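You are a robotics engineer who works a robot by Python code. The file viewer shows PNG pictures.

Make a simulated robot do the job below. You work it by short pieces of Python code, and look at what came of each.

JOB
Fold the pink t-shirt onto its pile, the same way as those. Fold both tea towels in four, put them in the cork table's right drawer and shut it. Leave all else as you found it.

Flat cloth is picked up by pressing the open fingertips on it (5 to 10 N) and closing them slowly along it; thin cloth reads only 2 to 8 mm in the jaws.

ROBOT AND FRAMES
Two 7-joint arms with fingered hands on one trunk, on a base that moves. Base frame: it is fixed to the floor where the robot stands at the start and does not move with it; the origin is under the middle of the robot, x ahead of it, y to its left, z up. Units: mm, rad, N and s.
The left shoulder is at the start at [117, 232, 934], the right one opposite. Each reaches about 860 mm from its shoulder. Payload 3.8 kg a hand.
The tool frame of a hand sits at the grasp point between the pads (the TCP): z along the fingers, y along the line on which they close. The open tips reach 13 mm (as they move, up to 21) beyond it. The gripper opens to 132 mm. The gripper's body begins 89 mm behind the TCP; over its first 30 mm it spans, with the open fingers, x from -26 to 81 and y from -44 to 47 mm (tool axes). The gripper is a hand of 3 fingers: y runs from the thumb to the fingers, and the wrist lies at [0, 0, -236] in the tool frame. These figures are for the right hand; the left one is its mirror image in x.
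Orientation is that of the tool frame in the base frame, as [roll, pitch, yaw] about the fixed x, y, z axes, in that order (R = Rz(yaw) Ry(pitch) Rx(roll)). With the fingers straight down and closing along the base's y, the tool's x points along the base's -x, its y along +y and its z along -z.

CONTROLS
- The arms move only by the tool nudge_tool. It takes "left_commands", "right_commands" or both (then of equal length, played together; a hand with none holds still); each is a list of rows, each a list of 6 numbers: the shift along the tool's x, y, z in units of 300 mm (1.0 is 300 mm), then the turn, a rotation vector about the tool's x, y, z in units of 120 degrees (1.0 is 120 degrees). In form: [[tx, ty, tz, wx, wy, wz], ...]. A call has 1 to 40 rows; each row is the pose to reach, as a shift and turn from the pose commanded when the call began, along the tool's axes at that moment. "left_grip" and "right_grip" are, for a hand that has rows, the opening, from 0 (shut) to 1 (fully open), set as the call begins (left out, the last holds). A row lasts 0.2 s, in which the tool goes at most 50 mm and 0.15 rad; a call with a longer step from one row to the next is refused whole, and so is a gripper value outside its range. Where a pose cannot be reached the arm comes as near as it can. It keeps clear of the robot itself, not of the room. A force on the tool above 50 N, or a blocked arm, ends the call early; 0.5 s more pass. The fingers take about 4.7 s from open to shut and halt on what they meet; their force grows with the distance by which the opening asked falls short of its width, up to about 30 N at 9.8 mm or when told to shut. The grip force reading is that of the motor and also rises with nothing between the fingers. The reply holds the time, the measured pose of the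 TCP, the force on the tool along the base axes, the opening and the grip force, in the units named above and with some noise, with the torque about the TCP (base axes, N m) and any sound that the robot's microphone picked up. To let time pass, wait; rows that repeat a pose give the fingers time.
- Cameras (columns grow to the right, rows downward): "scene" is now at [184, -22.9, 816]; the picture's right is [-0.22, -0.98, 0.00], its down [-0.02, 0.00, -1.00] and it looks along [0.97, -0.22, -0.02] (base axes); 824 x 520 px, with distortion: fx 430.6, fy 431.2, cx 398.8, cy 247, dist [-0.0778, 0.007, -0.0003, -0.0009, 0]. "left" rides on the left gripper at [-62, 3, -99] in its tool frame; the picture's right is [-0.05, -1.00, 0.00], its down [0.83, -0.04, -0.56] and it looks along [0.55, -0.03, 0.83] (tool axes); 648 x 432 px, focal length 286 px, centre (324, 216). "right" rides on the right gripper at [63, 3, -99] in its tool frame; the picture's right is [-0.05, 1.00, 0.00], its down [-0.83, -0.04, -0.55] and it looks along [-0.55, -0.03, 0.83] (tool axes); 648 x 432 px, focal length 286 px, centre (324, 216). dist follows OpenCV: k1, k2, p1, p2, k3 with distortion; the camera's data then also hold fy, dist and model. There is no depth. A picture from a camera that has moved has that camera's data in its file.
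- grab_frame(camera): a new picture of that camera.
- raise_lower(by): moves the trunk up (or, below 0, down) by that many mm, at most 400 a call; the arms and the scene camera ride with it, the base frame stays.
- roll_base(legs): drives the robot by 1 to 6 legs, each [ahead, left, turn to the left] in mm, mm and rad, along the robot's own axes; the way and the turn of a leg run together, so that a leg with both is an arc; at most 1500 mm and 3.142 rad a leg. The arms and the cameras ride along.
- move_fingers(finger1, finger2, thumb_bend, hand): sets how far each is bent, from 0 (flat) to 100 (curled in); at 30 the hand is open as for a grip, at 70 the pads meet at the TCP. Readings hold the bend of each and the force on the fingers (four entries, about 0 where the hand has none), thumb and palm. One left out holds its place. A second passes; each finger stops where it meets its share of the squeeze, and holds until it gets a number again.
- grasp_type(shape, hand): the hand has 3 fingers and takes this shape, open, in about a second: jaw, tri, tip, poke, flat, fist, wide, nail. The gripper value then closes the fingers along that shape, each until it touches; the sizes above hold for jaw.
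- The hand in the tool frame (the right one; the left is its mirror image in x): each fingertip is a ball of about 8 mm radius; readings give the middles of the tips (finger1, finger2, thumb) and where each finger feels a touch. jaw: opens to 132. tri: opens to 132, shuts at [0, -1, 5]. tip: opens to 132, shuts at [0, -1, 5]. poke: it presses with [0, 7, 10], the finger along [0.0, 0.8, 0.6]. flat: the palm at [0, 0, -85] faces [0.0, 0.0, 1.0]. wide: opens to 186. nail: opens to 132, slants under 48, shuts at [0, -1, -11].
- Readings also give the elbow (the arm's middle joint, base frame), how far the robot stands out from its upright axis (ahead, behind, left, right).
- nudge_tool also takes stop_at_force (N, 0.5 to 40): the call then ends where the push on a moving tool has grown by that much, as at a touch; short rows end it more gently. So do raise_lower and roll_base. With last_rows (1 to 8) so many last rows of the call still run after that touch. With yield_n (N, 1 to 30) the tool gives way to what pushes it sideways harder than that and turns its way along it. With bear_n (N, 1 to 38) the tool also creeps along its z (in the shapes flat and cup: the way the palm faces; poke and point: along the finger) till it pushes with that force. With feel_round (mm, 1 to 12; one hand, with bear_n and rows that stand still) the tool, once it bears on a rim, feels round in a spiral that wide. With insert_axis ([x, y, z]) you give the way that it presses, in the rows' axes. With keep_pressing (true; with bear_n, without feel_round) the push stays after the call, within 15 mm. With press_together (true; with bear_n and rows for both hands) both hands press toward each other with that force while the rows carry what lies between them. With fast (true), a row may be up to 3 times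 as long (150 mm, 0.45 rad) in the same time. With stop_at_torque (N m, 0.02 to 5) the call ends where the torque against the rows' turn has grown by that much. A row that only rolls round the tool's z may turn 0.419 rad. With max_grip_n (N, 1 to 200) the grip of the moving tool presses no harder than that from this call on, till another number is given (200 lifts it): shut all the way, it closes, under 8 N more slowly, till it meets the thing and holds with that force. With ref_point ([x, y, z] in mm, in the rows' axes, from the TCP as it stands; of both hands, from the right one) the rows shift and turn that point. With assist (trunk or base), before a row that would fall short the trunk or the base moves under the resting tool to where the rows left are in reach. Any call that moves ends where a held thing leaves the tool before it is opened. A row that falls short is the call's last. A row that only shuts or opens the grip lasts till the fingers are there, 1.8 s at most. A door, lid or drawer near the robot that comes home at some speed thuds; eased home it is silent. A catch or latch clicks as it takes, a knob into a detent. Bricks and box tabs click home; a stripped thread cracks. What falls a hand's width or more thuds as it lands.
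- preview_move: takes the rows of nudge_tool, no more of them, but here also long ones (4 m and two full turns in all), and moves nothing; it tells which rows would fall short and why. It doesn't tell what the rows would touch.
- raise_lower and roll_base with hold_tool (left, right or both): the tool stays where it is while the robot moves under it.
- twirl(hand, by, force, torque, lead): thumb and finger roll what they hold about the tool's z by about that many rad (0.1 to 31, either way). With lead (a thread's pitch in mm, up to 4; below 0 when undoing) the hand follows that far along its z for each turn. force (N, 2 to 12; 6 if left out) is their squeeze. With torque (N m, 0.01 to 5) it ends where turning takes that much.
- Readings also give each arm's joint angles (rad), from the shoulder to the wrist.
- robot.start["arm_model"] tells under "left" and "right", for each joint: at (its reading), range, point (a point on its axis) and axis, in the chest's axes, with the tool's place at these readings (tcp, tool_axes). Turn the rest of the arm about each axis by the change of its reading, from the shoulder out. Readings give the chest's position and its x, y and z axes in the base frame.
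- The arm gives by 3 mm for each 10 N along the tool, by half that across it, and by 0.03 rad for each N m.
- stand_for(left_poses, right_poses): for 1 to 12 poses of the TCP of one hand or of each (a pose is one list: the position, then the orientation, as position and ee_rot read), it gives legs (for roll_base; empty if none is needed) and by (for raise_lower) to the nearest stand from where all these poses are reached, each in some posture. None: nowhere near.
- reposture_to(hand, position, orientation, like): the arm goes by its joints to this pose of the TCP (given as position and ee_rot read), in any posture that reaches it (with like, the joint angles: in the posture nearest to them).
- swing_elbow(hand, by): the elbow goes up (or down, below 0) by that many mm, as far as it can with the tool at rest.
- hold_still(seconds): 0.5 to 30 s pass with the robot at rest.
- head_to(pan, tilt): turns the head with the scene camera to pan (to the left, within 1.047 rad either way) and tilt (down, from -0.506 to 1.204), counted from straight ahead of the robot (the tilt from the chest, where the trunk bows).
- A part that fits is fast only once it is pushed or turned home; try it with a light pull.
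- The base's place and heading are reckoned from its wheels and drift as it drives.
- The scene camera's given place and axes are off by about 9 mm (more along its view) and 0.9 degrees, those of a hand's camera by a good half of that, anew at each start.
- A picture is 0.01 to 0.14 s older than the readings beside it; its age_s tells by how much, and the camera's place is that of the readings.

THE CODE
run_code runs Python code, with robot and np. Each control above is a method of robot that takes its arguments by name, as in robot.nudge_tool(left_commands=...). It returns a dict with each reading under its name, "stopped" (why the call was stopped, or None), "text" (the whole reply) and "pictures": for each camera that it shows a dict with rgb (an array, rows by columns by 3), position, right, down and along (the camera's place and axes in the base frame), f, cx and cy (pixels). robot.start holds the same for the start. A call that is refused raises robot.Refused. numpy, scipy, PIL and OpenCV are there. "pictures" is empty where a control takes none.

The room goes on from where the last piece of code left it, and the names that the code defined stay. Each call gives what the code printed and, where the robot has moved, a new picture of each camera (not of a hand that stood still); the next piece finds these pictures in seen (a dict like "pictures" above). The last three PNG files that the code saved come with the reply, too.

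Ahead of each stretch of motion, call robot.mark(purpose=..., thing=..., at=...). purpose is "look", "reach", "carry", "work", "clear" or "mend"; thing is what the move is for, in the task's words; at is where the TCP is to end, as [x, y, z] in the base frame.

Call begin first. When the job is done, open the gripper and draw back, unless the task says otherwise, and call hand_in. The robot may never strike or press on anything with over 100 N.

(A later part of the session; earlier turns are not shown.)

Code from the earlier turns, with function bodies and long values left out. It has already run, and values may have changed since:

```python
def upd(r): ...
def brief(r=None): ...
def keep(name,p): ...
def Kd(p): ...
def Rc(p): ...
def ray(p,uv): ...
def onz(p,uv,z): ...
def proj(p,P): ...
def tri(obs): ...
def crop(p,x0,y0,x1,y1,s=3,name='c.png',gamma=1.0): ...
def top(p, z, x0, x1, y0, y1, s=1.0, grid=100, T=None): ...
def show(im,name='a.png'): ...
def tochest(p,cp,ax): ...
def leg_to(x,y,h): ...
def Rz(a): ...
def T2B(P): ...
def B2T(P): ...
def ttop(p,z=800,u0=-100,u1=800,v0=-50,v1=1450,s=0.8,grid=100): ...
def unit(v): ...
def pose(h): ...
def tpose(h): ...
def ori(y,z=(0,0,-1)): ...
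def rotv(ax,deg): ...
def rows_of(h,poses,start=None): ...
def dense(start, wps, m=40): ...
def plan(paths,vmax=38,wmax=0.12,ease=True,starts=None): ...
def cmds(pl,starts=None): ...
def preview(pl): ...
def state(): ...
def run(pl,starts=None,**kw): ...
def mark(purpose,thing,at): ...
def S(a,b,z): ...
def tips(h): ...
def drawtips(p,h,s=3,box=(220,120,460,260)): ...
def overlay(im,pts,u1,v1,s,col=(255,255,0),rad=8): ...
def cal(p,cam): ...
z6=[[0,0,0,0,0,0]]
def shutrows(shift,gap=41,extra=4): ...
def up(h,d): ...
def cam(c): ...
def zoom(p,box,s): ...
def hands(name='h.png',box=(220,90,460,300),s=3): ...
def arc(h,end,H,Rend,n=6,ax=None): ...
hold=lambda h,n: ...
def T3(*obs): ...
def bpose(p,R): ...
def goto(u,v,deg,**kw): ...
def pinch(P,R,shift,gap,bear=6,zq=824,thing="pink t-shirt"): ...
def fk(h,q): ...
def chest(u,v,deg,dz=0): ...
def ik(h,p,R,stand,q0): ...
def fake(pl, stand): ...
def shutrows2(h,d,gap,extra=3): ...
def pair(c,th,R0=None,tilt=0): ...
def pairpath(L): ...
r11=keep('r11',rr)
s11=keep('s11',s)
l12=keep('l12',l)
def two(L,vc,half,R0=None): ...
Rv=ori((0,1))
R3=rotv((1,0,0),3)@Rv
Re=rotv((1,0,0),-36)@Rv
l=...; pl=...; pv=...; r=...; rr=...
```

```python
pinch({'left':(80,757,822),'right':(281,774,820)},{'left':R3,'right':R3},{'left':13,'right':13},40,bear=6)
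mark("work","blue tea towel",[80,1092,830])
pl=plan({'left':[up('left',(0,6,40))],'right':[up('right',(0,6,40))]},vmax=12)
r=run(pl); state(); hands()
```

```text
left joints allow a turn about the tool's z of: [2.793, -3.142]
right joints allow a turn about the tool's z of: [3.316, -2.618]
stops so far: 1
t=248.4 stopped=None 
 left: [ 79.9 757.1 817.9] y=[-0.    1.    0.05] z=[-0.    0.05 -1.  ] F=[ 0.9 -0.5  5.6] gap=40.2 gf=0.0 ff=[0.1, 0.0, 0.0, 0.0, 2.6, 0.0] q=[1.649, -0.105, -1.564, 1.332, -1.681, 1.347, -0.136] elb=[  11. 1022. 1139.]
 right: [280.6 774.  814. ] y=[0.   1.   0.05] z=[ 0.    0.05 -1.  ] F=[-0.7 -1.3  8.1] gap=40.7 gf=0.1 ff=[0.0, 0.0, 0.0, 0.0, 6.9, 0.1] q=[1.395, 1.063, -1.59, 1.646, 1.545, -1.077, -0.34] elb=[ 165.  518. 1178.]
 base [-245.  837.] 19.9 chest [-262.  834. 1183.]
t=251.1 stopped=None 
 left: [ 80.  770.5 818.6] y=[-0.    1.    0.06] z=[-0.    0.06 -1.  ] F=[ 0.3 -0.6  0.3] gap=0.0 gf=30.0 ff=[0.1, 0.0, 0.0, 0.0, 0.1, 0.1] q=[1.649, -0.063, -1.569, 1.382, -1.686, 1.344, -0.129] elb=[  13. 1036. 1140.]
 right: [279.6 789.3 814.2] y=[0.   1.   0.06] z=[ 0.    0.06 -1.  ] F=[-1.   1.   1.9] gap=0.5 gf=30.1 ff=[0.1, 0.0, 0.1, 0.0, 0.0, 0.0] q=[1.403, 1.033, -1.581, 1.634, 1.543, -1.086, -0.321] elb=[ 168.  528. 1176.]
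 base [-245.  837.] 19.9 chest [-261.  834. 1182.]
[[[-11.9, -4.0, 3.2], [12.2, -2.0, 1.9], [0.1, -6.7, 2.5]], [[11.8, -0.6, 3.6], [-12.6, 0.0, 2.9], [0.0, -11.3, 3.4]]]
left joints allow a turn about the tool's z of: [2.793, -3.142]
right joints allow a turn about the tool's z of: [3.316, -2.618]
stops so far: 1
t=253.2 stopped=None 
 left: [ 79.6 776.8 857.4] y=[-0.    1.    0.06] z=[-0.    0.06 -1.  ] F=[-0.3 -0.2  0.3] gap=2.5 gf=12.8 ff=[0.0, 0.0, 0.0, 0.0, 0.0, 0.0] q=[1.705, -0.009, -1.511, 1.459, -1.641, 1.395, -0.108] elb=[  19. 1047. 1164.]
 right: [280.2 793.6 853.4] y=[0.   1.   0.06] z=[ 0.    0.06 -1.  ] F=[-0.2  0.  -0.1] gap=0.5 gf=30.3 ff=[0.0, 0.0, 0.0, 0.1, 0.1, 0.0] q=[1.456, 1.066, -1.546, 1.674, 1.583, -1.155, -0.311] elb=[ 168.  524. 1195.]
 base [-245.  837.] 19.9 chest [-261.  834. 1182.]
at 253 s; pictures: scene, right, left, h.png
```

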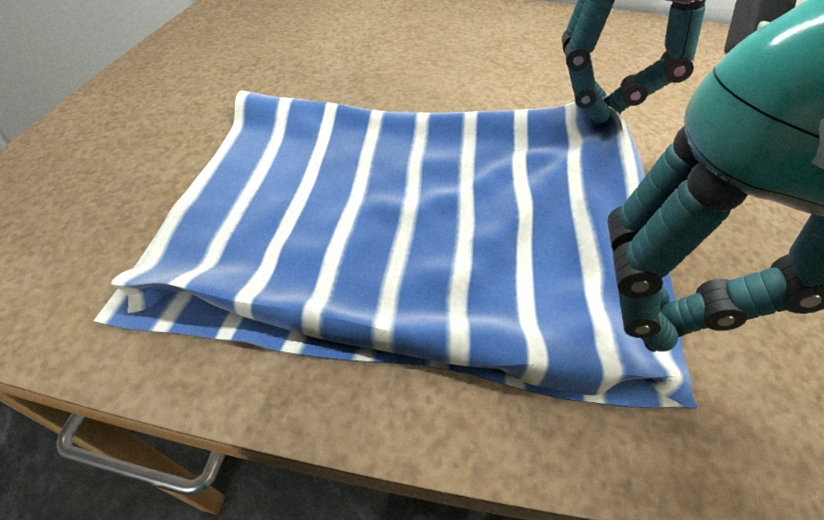

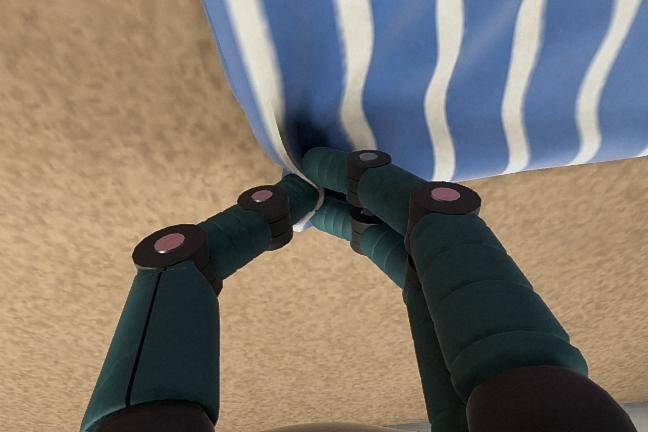

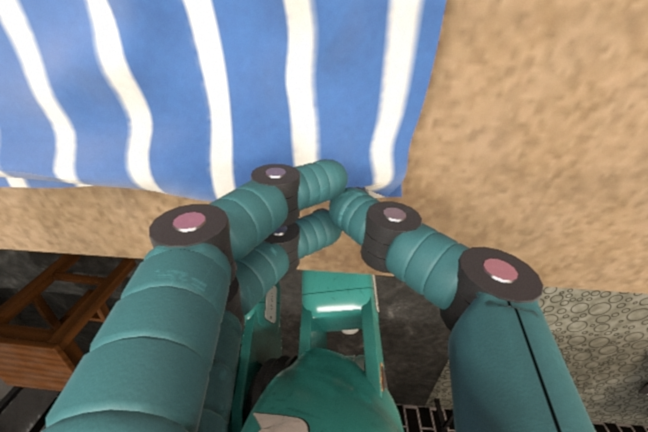

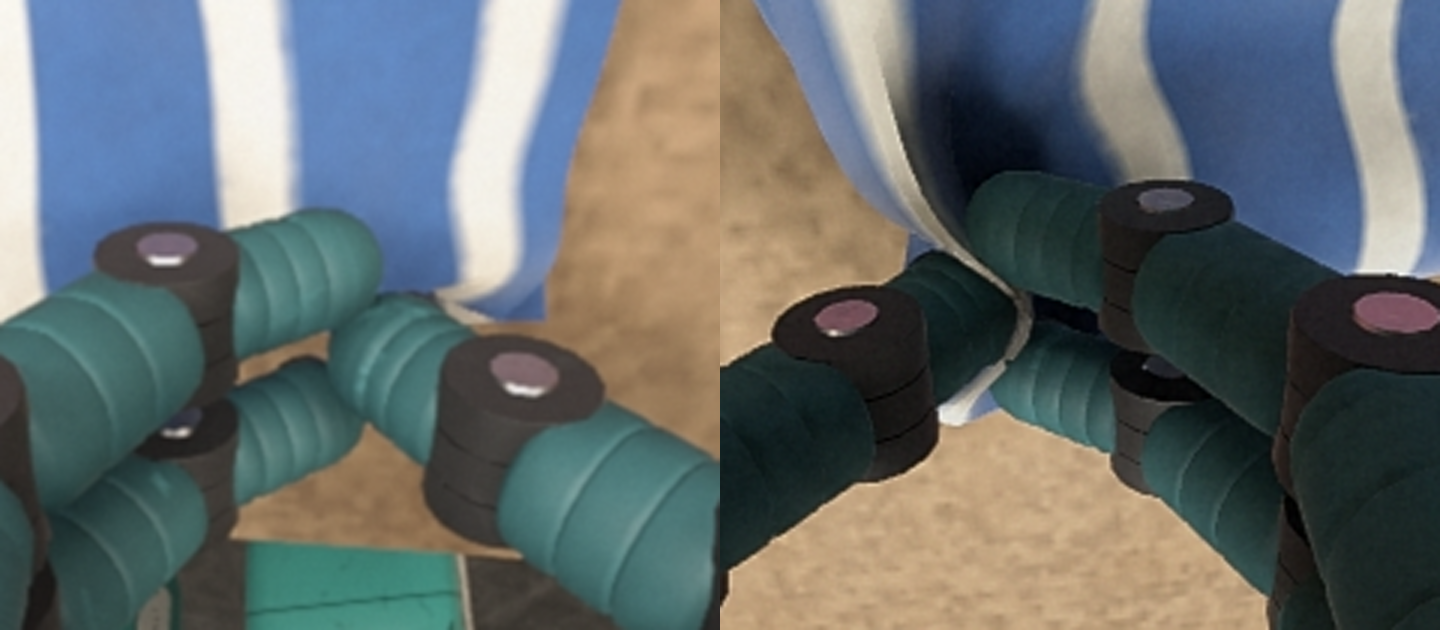

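```python
mark("mend","blue tea towel",[80,760,816])
l=cam('left'); print(B2T(onz(l,[(403,195),(445,0)],804)).round())
R1=rotv((1,0,0),1)@Rv
def pinch2(P,R,d,gap,bear=8,grip=None,sink=3.5):
    pl=plan({h:[(np.array(P[h],float),R[h])] for h in P},vmax=14)
    if grip is not None:
        pl={h:hold(h,3)+v for h,v in pl.items()}; run(pl,**{h+'_grip':grip for h in P})
    else: run(pl)
    upd(robot.nudge_tool(**{h+'_commands':z6*6 for h in P},bear_n=bear)); state()
    r=upd(robot.nudge_tool(**{h+'_commands':shutrows2(h,np.array(d[h],float)-[0,0,sink],gap,3) for h in P},**{h+'_grip':0 for h in P},bear_n=bear)); state()
    print([r[h+'_fingertips'] for h in P]); return r
pinch2({'left':(82,762,824)},{'left':R1},{'left':(0,13,0)},44,grip=0.33)
r=run(plan({'left':[up('left',(0,6,40))]},vmax=12)); state(); hands()
```

```text
[[ 59. 733. 804.]
 [153. 735. 804.]]
left joints allow a turn about the tool's z of: [2.793, -3.142]
stops so far: 1
t=257.6 stopped=None 
 left: [ 82.3 761.5 817.2] y=[0.01 1.   0.02] z=[ 0.01  0.02 -1.  ] F=[-0.1  0.6  8.4] gap=44.4 gf=0.1 ff=[0.0, 0.0, 0.1, 0.1, 0.2, 0.1] q=[1.641, -0.066, -1.566, 1.372, -1.695, 1.316, -0.141] elb=[  13. 1035. 1138.]
 right: [279.7 793.7 852.4] y=[0.   1.   0.06] z=[ 0.    0.06 -1.  ] F=[-0.3  0.3 -0.3] gap=0.5 gf=30.0 ff=[0.1, 0.0, 0.0, 0.0, 0.0, 0.0] q=[1.454, 1.065, -1.546, 1.672, 1.583, -1.155, -0.312] elb=[ 168.  524. 1194.]
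 base [-245.  837.] 19.9 chest [-262.  834. 1182.]
t=260.4 stopped=None 
 left: [ 82.7 774.4 816.6] y=[0.   1.   0.02] z=[ 0.01  0.02 -1.  ] F=[0.3 0.1 4.1] gap=5.8 gf=30.1 ff=[0.1, 0.1, 0.1, 0.0, 0.1, 0.1] q=[1.634, -0.024, -1.571, 1.421, -1.702, 1.307, -0.134] elb=[  15. 1048. 1139.]
 right: [280.2 794.  853.3] y=[0.   1.   0.06] z=[ 0.    0.06 -1.  ] F=[-0.5  0.2 -0.5] gap=0.5 gf=30.3 ff=[0.0, 0.0, 0.0, 0.0, 0.1, 0.0] q=[1.456, 1.065, -1.546, 1.674, 1.583, -1.155, -0.311] elb=[ 168.  524. 1194.]
 base [-245.  837.] 19.9 chest [-261.  834. 1182.]
[[[-11.2, 9.7, 3.5], [12.3, 15.2, 3.5], [0.5, -3.2, 1.9]]]
left joints allow a turn about the tool's z of: [2.793, -3.142]
stops so far: 1
t=262.2 stopped=None 
 left: [ 82.9 780.7 854.7] y=[0.   1.   0.02] z=[ 0.01  0.02 -1.  ] F=[-0.2 -0.2  0.2] gap=5.1 gf=29.9 ff=[0.0, 0.0, 0.0, 0.1, 0.1, 0.0] q=[1.688, 0.03, -1.515, 1.494, -1.656, 1.353, -0.119] elb=[  19. 1061. 1162.]
 right: [280.4 793.7 853.4] y=[0.   1.   0.06] z=[ 0.    0.06 -1.  ] F=[-0.2  0.2 -0.2] gap=0.5 gf=30.3 ff=[0.1, 0.1, 0.0, 0.1, 0.0, 0.0] q=[1.456, 1.065, -1.546, 1.674, 1.583, -1.155, -0.311] elb=[ 168.  524. 1195.]
 base [-245.  837.] 19.9 chest [-261.  834. 1182.]
at 262 s; pictures: scene, left, h.png
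```

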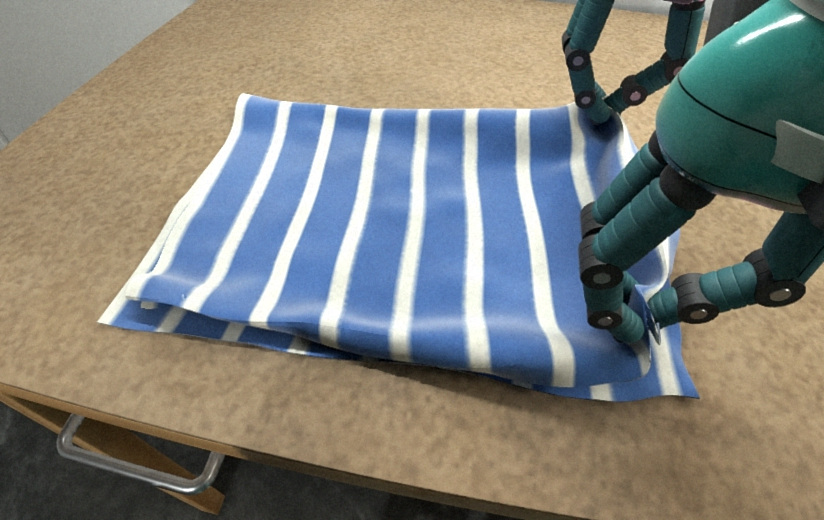

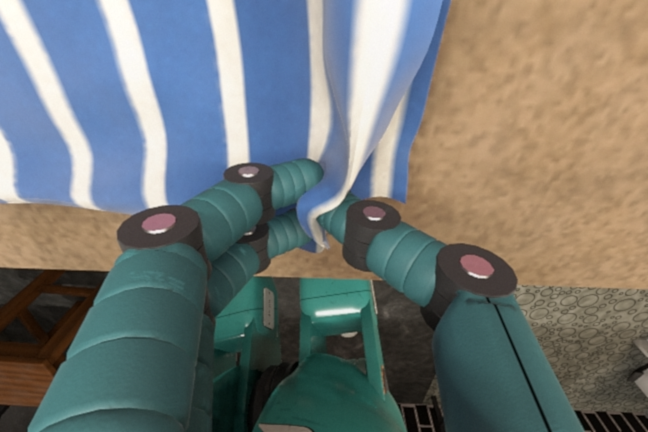

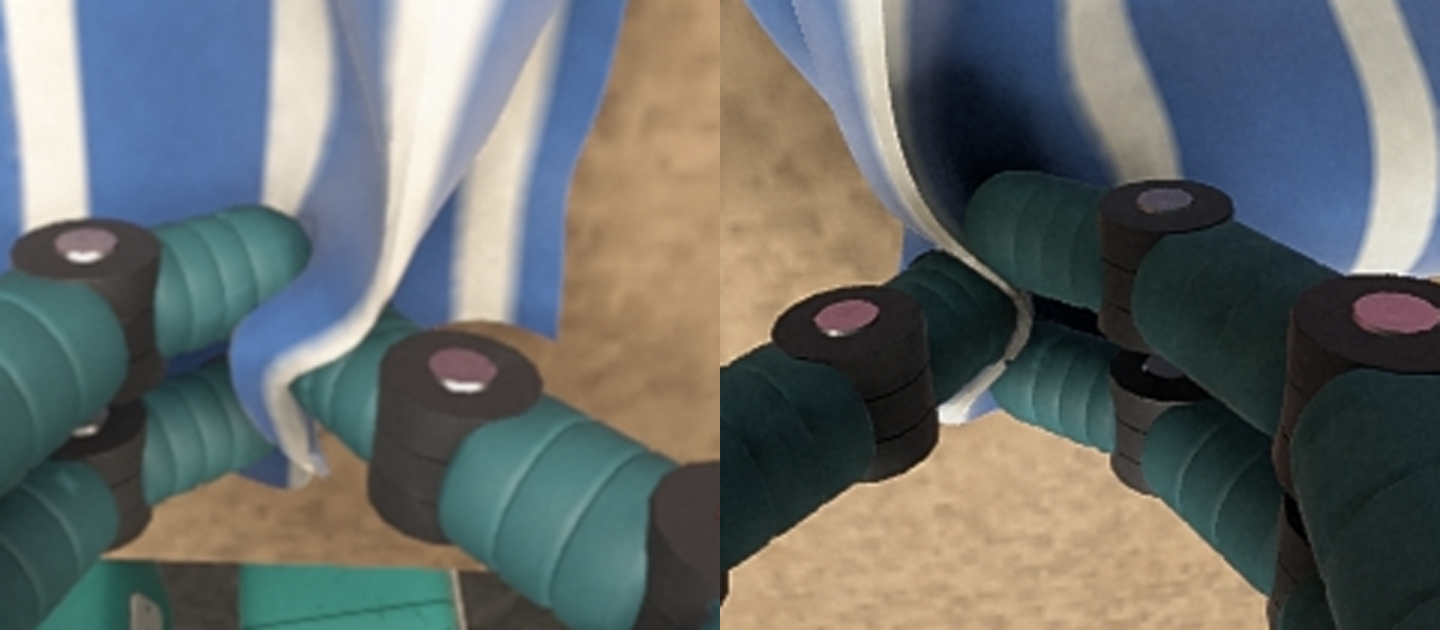

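```python
l=cam('left'); e=B2T(onz(l,[(406,203),(412,150),(449,0)],803)); print(e.round())
R4=rotv((1,0,0),4)@Rv
r=run(plan({'left':[(np.array([82,772,827.]),R4)]},vmax=12))
r=upd(robot.nudge_tool(left_commands=z6*7,left_grip=0.31)); state()
l=cam('left'); show(overlay(ttop(l,803,20,160,700,840,5,20),B2T(tips('left')),160,840,5),'a.png')
```

```text
[[ 57. 732. 803.]
 [ 91. 735. 803.]
 [156. 734. 803.]]
left joints allow a turn about the tool's z of: [2.793, -3.142]
stops so far: 1
t=266.0 stopped=None 
 left: [ 81.2 772.1 827.7] y=[-0.    1.    0.06] z=[-0.01  0.06 -1.  ] F=[-0.3 -0.2  0.4] gap=41.9 gf=0.1 ff=[0.0, 0.1, 0.0, 0.0, 0.0, 0.0] q=[1.669, -0.056, -1.56, 1.388, -1.665, 1.358, -0.131] elb=[  16. 1036. 1147.]
 right: [280.3 793.8 853.2] y=[0.   1.   0.06] z=[ 0.    0.06 -1.  ] F=[-0.   0.3 -0.4] gap=0.5 gf=30.5 ff=[0.0, 0.0, 0.0, 0.0, 0.1, 0.1] q=[1.456, 1.065, -1.546, 1.674, 1.583, -1.155, -0.312] elb=[ 168.  524. 1194.]
 base [-245.  837.] 19.9 chest [-261.  834. 1182.]
at 266 s; pictures: scene, left, a.png
```

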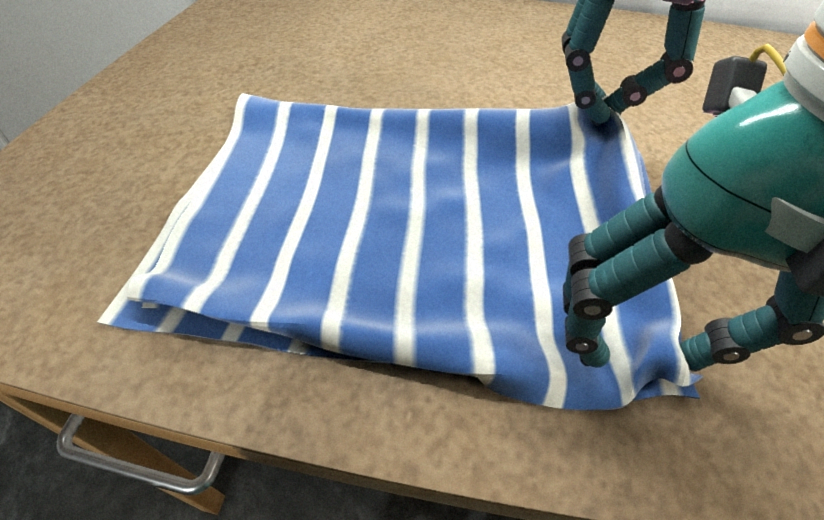

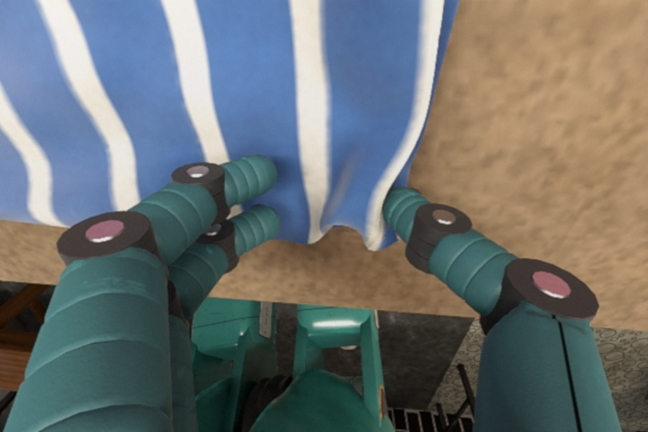

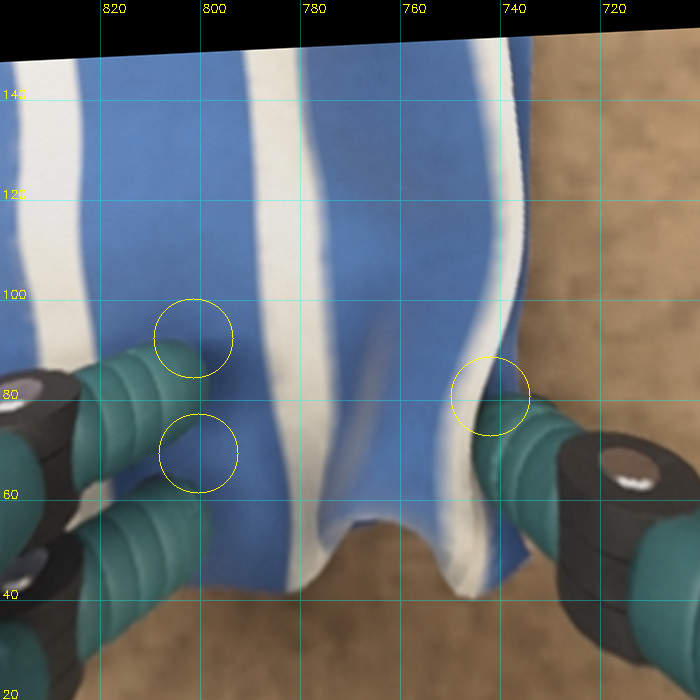

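```python
def closerows(h,d,rot,gap,extra=3):
    n=int(np.ceil(gap/28/0.2)); p,R=tpose(h); t=R.T@np.array(d,float); w=R.T@np.array(rot,float)
    return [list(t*min(1,(i+1)/n)/300)+list(w*min(1,(i+1)/n)/120) for i in range(n+extra)]
upd(robot.nudge_tool(left_commands=z6*8,bear_n=8)); state()
r=upd(robot.nudge_tool(left_commands=closerows('left',(0,16,-4),(4,0,0),42),left_grip=0,bear_n=8)); state(); print(r['left_fingertips'])
r=run(plan({'left':[up('left',(0,4,36))]},vmax=12)); state(); hands()
```

```text
t=267.8 stopped=None 
 left: [ 81.3 771.2 818.6] y=[-0.    1.    0.06] z=[-0.    0.06 -1.  ] F=[ 0.1 -1.3  8.6] gap=41.2 gf=0.0 ff=[0.0, 0.0, 0.0, 0.0, 4.4, 0.0] q=[1.653, -0.063, -1.574, 1.372, -1.676, 1.342, -0.138] elb=[  14. 1035. 1142.]
 right: [279.9 793.7 852.8] y=[0.   1.   0.06] z=[ 0.    0.06 -1.  ] F=[-0.   0.3 -0.3] gap=0.5 gf=29.9 ff=[0.1, 0.0, 0.0, 0.0, 0.0, 0.0] q=[1.454, 1.065, -1.546, 1.672, 1.583, -1.155, -0.312] elb=[ 168.  524. 1194.]
 base [-245.  837.] 19.9 chest [-262.  834. 1182.]
t=270.5 stopped=None 
 left: [ 81.1 788.3 818.6] y=[-0.    0.99  0.14] z=[-0.    0.14 -0.99] F=[0.3 0.3 1.5] gap=11.3 gf=30.0 ff=[0.0, 0.1, 0.0, 0.0, 0.0, 0.1] q=[1.674, -0.07, -1.597, 1.367, -1.663, 1.396, -0.131] elb=[  14. 1031. 1147.]
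 right: [280.4 793.8 853.8] y=[0.   1.   0.06] z=[ 0.    0.06 -1.  ] F=[-0.2 -0.2 -0.2] gap=0.5 gf=30.3 ff=[0.0, 0.0, 0.2, 0.1, 0.0, 0.0] q=[1.456, 1.066, -1.546, 1.676, 1.583, -1.155, -0.311] elb=[ 168.  524. 1195.]
 base [-245.  837.] 19.9 chest [-261.  834. 1182.]
[[-11.8, -5.9, 0.5], [12.4, -6.4, 2.0], [-0.4, -22.0, 2.0]]
left joints allow a turn about the tool's z of: [2.793, -3.142]
stops so far: 1
t=272.5 stopped=None 
 left: [ 81.5 792.2 854.8] y=[-0.    0.99  0.14] z=[-0.01  0.14 -0.99] F=[0.  0.  0.4] gap=10.8 gf=29.8 ff=[0.0, 0.1, 0.0, 0.0, 0.0, 0.0] q=[1.73, -0.024, -1.541, 1.429, -1.62, 1.442, -0.117] elb=[  18. 1040. 1169.]
 right: [280.3 793.8 853.3] y=[0.   1.   0.06] z=[ 0.    0.06 -1.  ] F=[-0.1  0.1 -0.2] gap=0.5 gf=30.0 ff=[0.0, 0.0, 0.1, 0.1, 0.0, 0.0] q=[1.456, 1.065, -1.546, 1.674, 1.583, -1.155, -0.312] elb=[ 168.  524. 1194.]
 base [-245.  837.] 19.9 chest [-261.  834. 1182.]
at 273 s; pictures: scene, left, h.png
```

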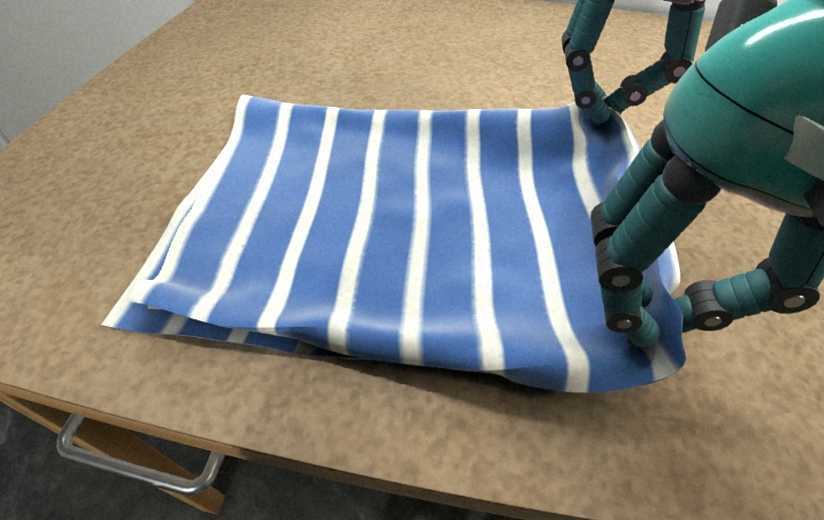

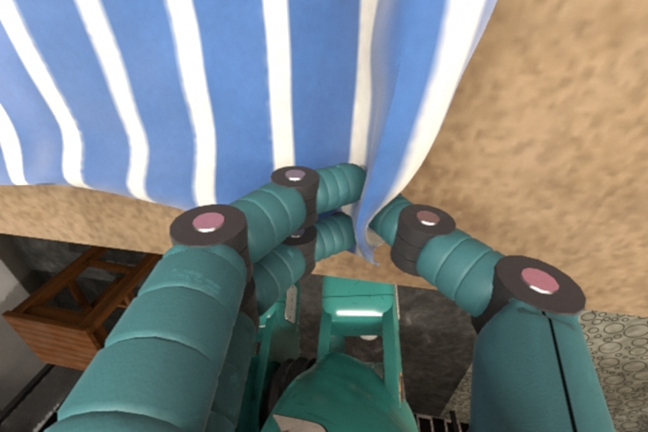

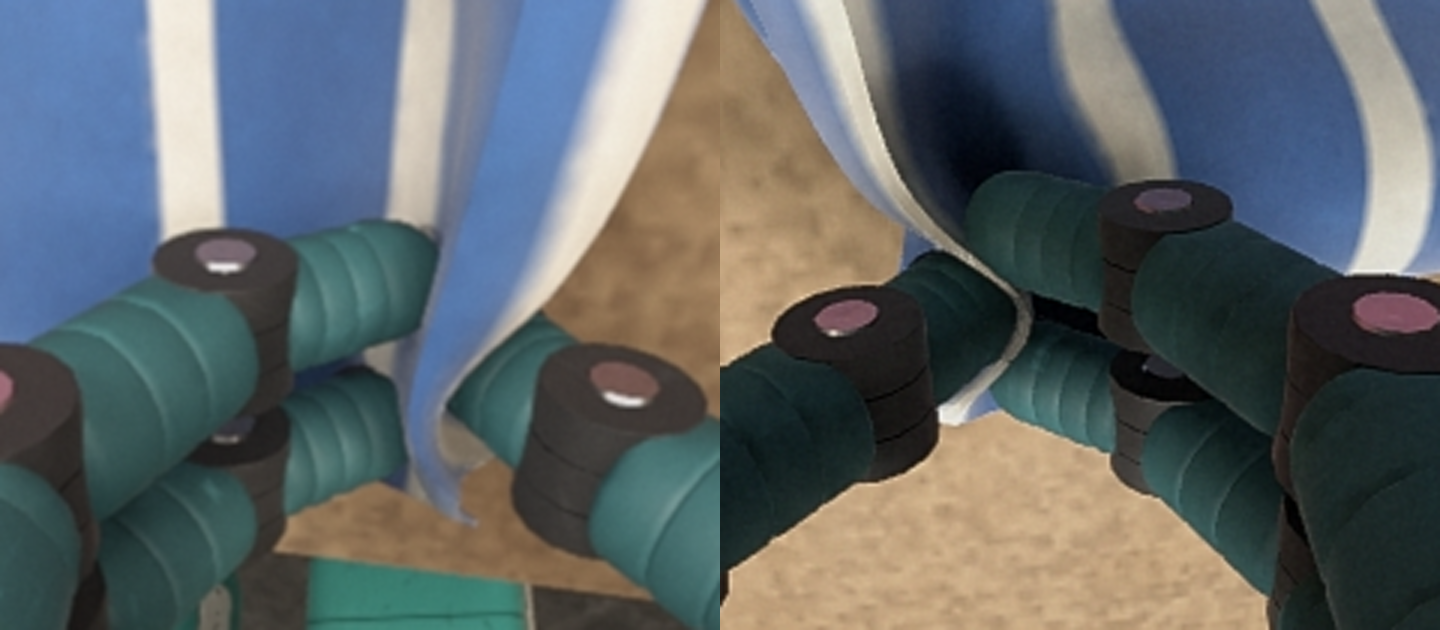

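```python
mark("work","blue tea towel",[80,1080,832])
Rq=rotv((1,0,0),-8)@Rv
r=run(plan({'left':[(np.array([81,826,905.]),Rq)],'right':[(np.array([280,826,905.]),Rq)]},vmax=18,wmax=0.08))
show(cam('scene')['rgb'],'b.png')
r=goto(-245,1052,19.9); print(r['stopped']); state()
s=cam('scene'); l=cam('left'); rr=cam('right')
show(np.hstack([ttop(x,804,-20,370,850,1200,1.4,50) for x in (l,s,rr)]),'a.png')
```

```text
left joints allow a turn about the tool's z of: [2.793, -3.142]
right joints allow a turn about the tool's z of: [3.142, -2.618]
stops so far: 1
leg [ 73.52 201.9   -0.  ]
None
t=276.7 stopped=None 
 left: [  82.  1044.3  904.9] y=[ 0.    0.99 -0.14] z=[ 0.   -0.14 -0.99] F=[-0.4 -0.1  0.1] gap=10.8 gf=30.1 ff=[0.0, 0.0, 0.1, 0.1, 0.0, 0.0] q=[1.66, 0.304, -1.417, 1.756, -1.621, 1.297, -0.14] elb=[  13. 1364. 1181.]
 right: [ 281.2 1044.5  904.7] y=[ 0.    0.99 -0.14] z=[ 0.   -0.14 -0.99] F=[-0.4  0.3 -0.4] gap=0.5 gf=29.9 ff=[0.0, 0.0, 0.2, 0.1, 0.1, 0.0] q=[1.611, 0.901, -1.555, 1.56, 1.63, -1.424, -0.237] elb=[ 182.  804. 1218.]
 base [-243. 1055.] 20.3 chest [-260. 1052. 1182.]
at 277 s; pictures: scene, right, left, b.png, a.png
```

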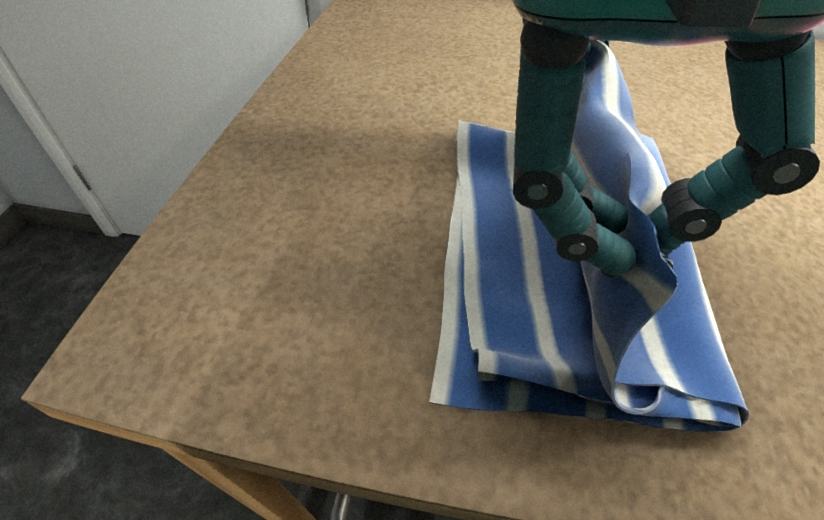

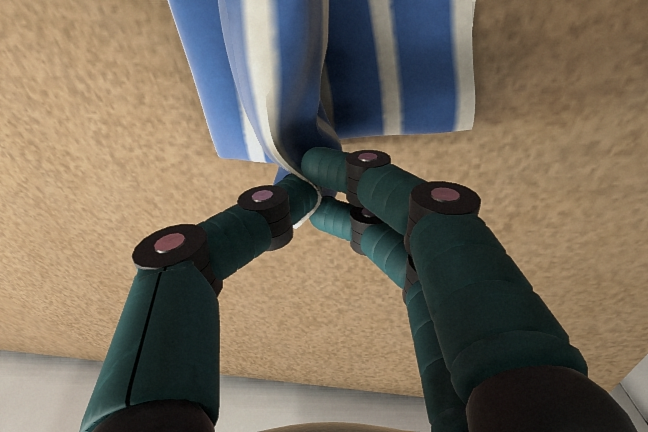

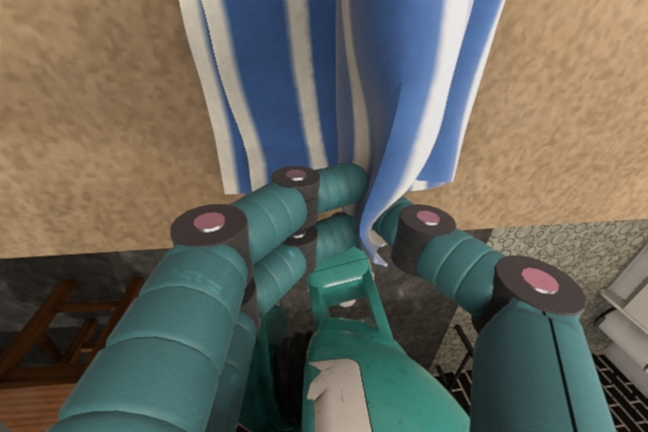

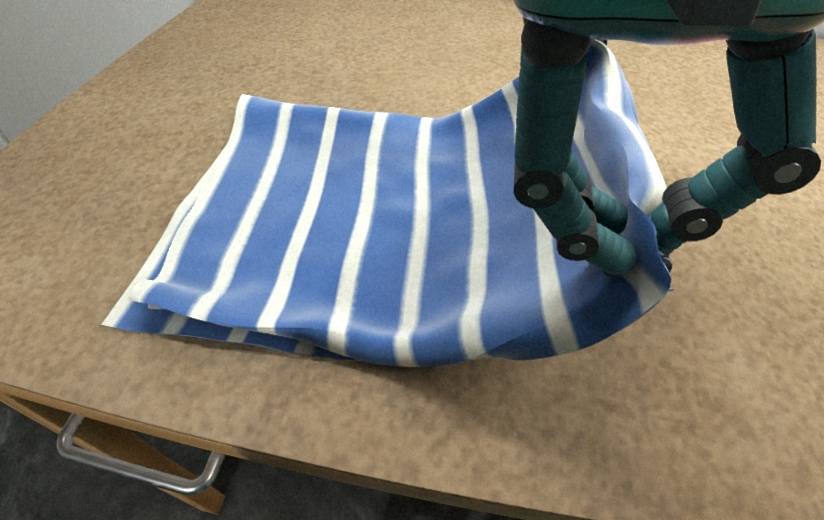

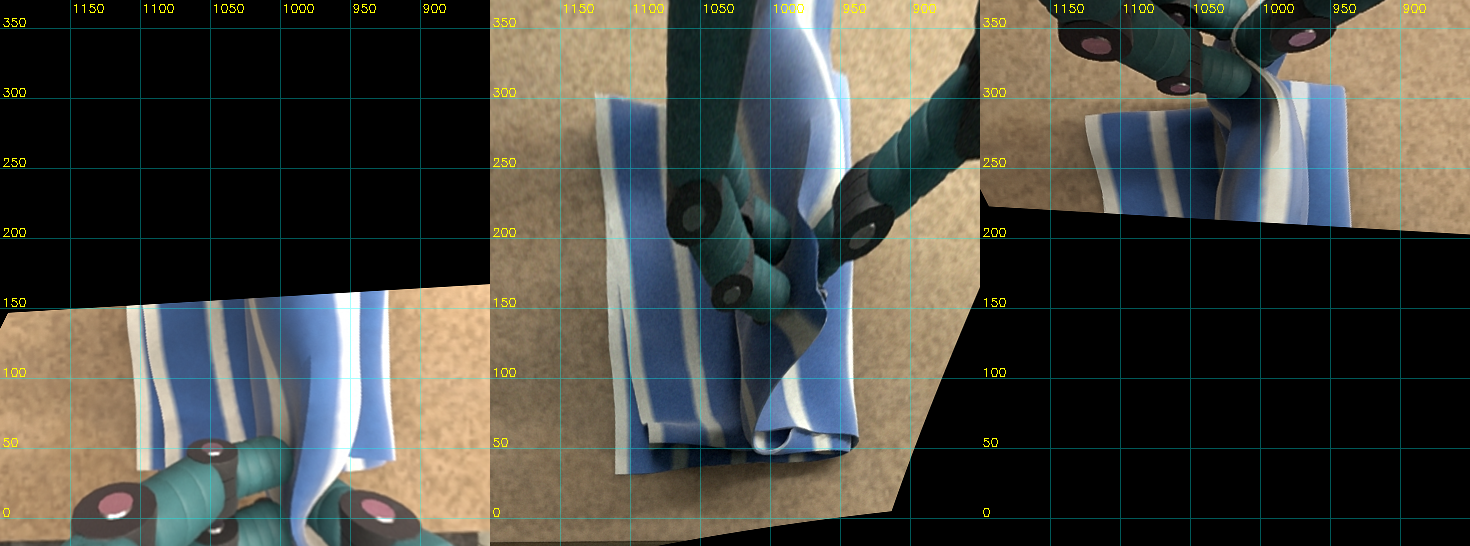

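```python
Re=rotv((1,0,0),-34)@Rv
pl=plan({'left':[(np.array([78,1074,872.]),rotv((1,0,0),-24)@Rv),(np.array([75,1088,834.]),Re)],'right':[(np.array([277,1078,872.]),rotv((1,0,0),-24)@Rv),(np.array([272,1097,830.]),Re)]},vmax=14,wmax=0.08)
pv=preview(pl)
if 'every row' in pv['text']:
    r=run(pl); state()
    s=cam('scene'); l=cam('left'); rr=cam('right')
    show(np.hstack([ttop(x,808,-20,370,850,1200,1.4,50) for x in (l,s,rr)]),'a.png')
```

```text
every row is in reach
left fingertips at the last pose, as now bent (base frame): [[1297.0, 541.0, 837.0], [1274.0, 550.0, 836.0], [1281.0, 533.0, 845.0]]
right fingertips at the last pose, as now bent (base frame): [[1462.0, 489.0, 828.0], [1485.0, 481.0, 828.0], [1471.0, 477.0, 834.0]]
left joints allow a turn about the tool's z of: [2.443, -4.014]
right joints allow a turn about the tool's z of: [3.316, -2.618]
stops so far: 1
t=279.5 stopped=None 
 left: [  75.4 1086.1  834. ] y=[ 0.    0.83 -0.56] z=[-0.   -0.56 -0.83] F=[-0.6 -0.4  0.5] gap=10.6 gf=29.9 ff=[0.0, 0.0, 0.0, 0.1, 0.1, 0.0] q=[1.253, 0.606, -1.389, 1.859, -1.662, 0.892, -0.524] elb=[ -64. 1477. 1084.]
 right: [ 272.2 1094.8  830. ] y=[ 0.    0.83 -0.55] z=[ 0.   -0.55 -0.83] F=[ 0.2  0.3 -0.2] gap=0.5 gf=29.8 ff=[0.1, 0.0, 0.1, 0.0, 0.1, 0.0] q=[1.574, 0.298, -1.716, 0.878, 1.571, -1.705, -0.319] elb=[ 150.  979. 1143.]
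 base [-244. 1053.] 20.2 chest [-260. 1050. 1183.]
at 280 s; pictures: scene, right, left, a.png
```

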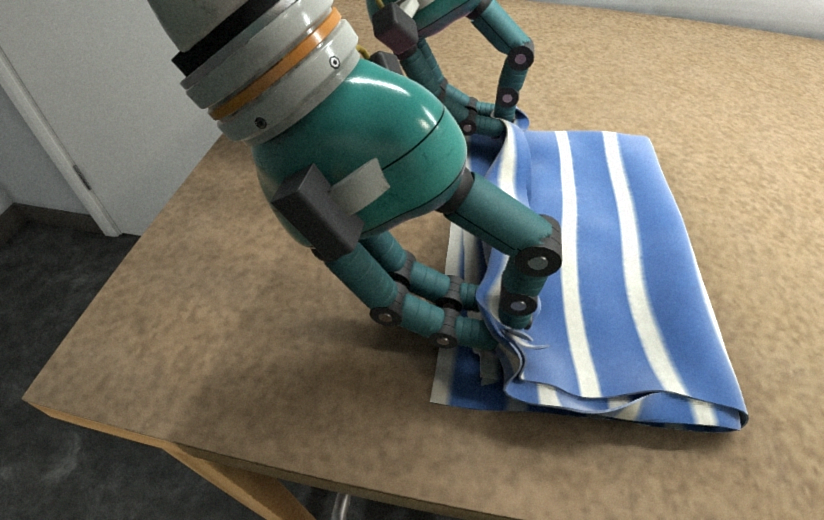

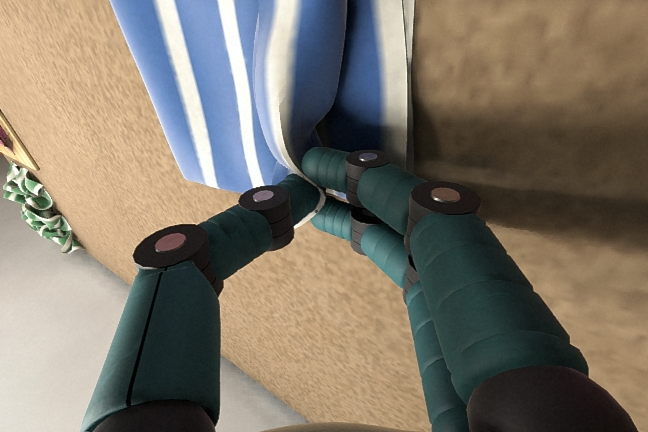

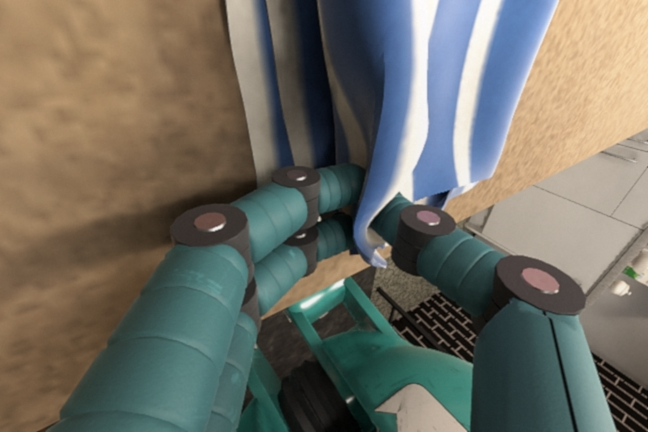

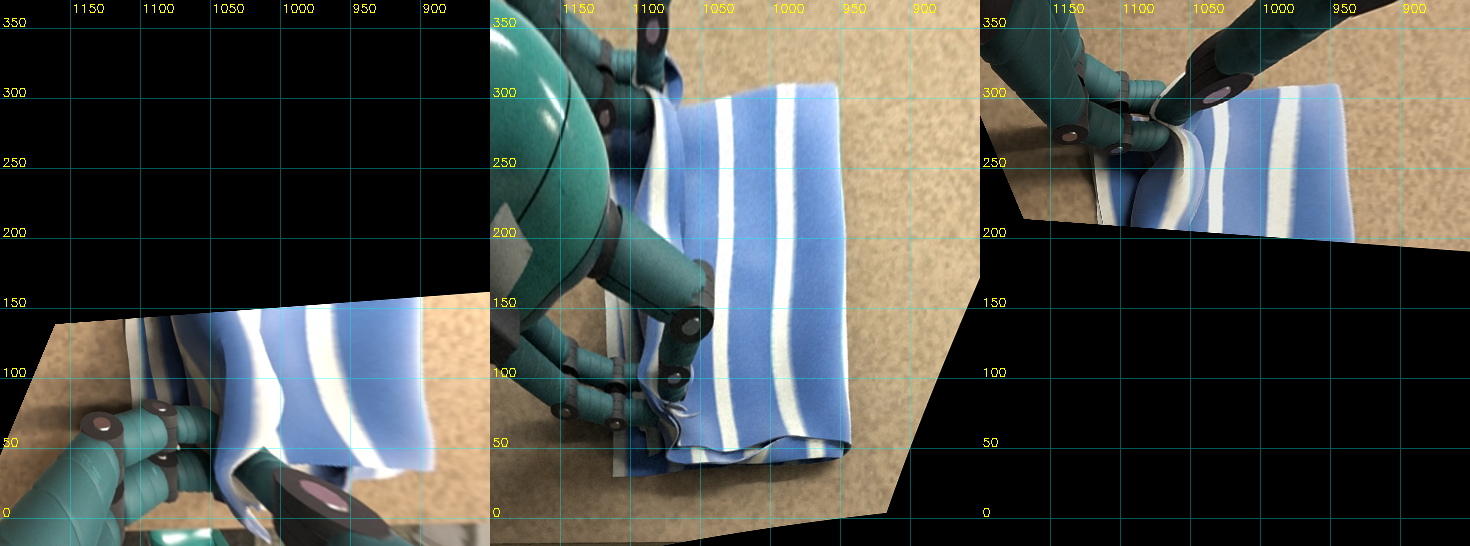

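```python
mark("clear","blue tea towel",[80,1120,930])
def both(L,ul,ur,dl=0,dr=0): return {'left':[(np.array([ul,v+dl,z],float),rotv((1,0,0),t)@Rv) for v,z,t in L],'right':[(np.array([ur,v+dr,z],float),rotv((1,0,0),t)@Rv) for v,z,t in L]}
pl=plan(both([(1100,830,-20),(1125,826,-6),(1155,828,0),(1165,860,0),(1100,940,0)],78,270,0,8),vmax=16,wmax=0.08)
pl={h:hold(h,3)+v for h,v in pl.items()}
pv=preview(pl)
if 'every row' in pv['text']:
    r=run(pl,left_grip=0.24,right_grip=0.2); state()
    s=cam('scene'); l=cam('left'); rr=cam('right')
    show(np.hstack([ttop(x,810,-20,370,850,1200,1.4,50) for x in (l,s,rr)]),'a.png')
```

```text
every row is in reach
left fingertips at the last pose, as now bent (base frame): [[1304.0, 553.0, 939.0], [1282.0, 562.0, 938.0], [1287.0, 543.0, 938.0]]
right fingertips at the last pose, as now bent (base frame): [[1466.0, 504.0, 936.0], [1489.0, 496.0, 937.0], [1474.0, 491.0, 938.0]]
left joints allow a turn about the tool's z of: [2.793, -3.142]
right joints allow a turn about the tool's z of: [3.142, -2.793]
stops so far: 1
t=285.4 stopped=None 
 left: [  77.4 1099.9  940. ] y=[-0.  1. -0.] z=[ 0. -0. -1.] F=[-0.3 -0.1  0.3] gap=31.5 gf=0.0 ff=[0.0, 0.0, 0.0, 0.0, 0.0, 0.0] q=[1.721, 0.41, -1.386, 1.847, -1.559, 1.449, -0.14] elb=[   5. 1389. 1211.]
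 right: [ 270.3 1109.1  939.6] y=[ 0.    1.   -0.01] z=[-0.   -0.01 -1.  ] F=[-0.4 -0.5 -0.4] gap=25.3 gf=0.1 ff=[0.1, 0.0, 0.0, 0.1, 0.0, 0.0] q=[1.639, 0.833, -1.452, 1.525, 1.674, -1.414, -0.195] elb=[ 185.  829. 1223.]
 base [-244. 1053.] 20.2 chest [-260. 1050. 1182.]
at 285 s; pictures: scene, right, left, a.png
```

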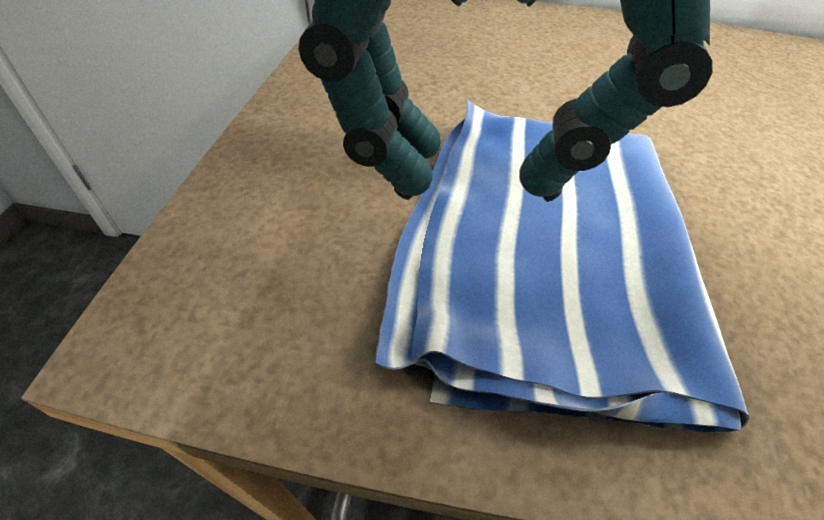

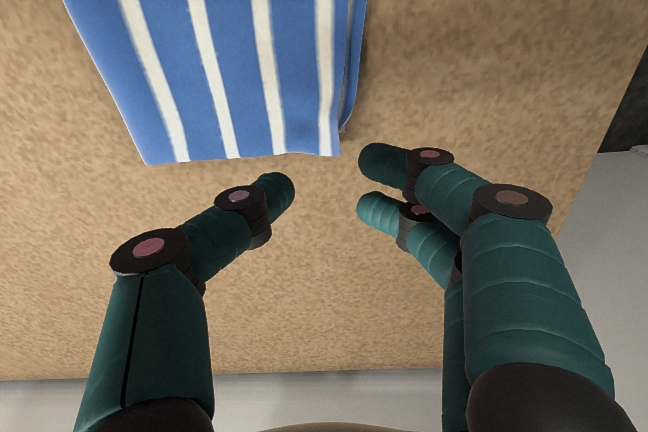

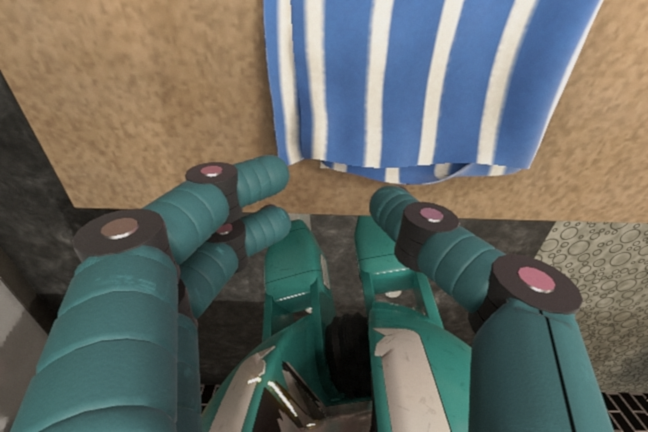

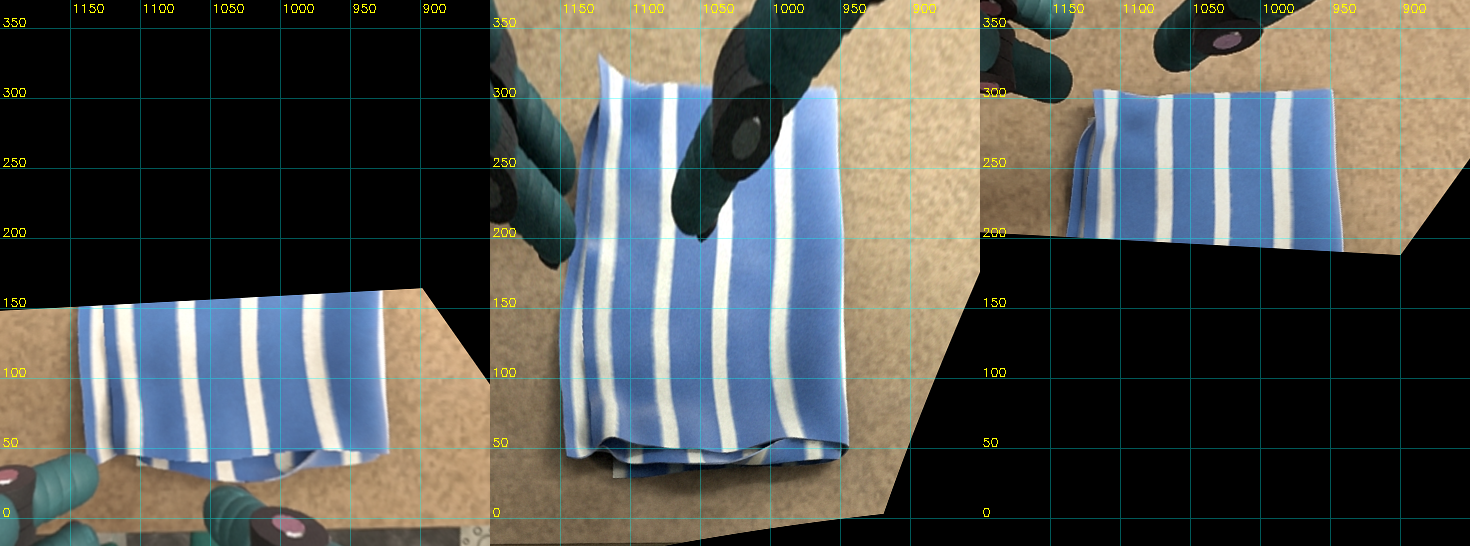

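```python
show(np.hstack([ttop(l12,810,400,720,20,340,2.2,50),ttop(r11,810,400,720,20,340,2.2,50)]),'a.png')
crop(l12,365,130,648,310,5,'b.png'); crop(s11 if False else s8,460,0,680,100,6,'c.png')
```

```text
Traceback (most recent call last):
  File "code74", line 3, in <module>
    crop(l12,365,130,648,310,5,'b.png'); crop(s11 if False else s8,460,0,680,100,6,'c.png')
                                                                ^^
NameError: name 's8' is not defined
at 285 s; pictures: a.png, b.png
```

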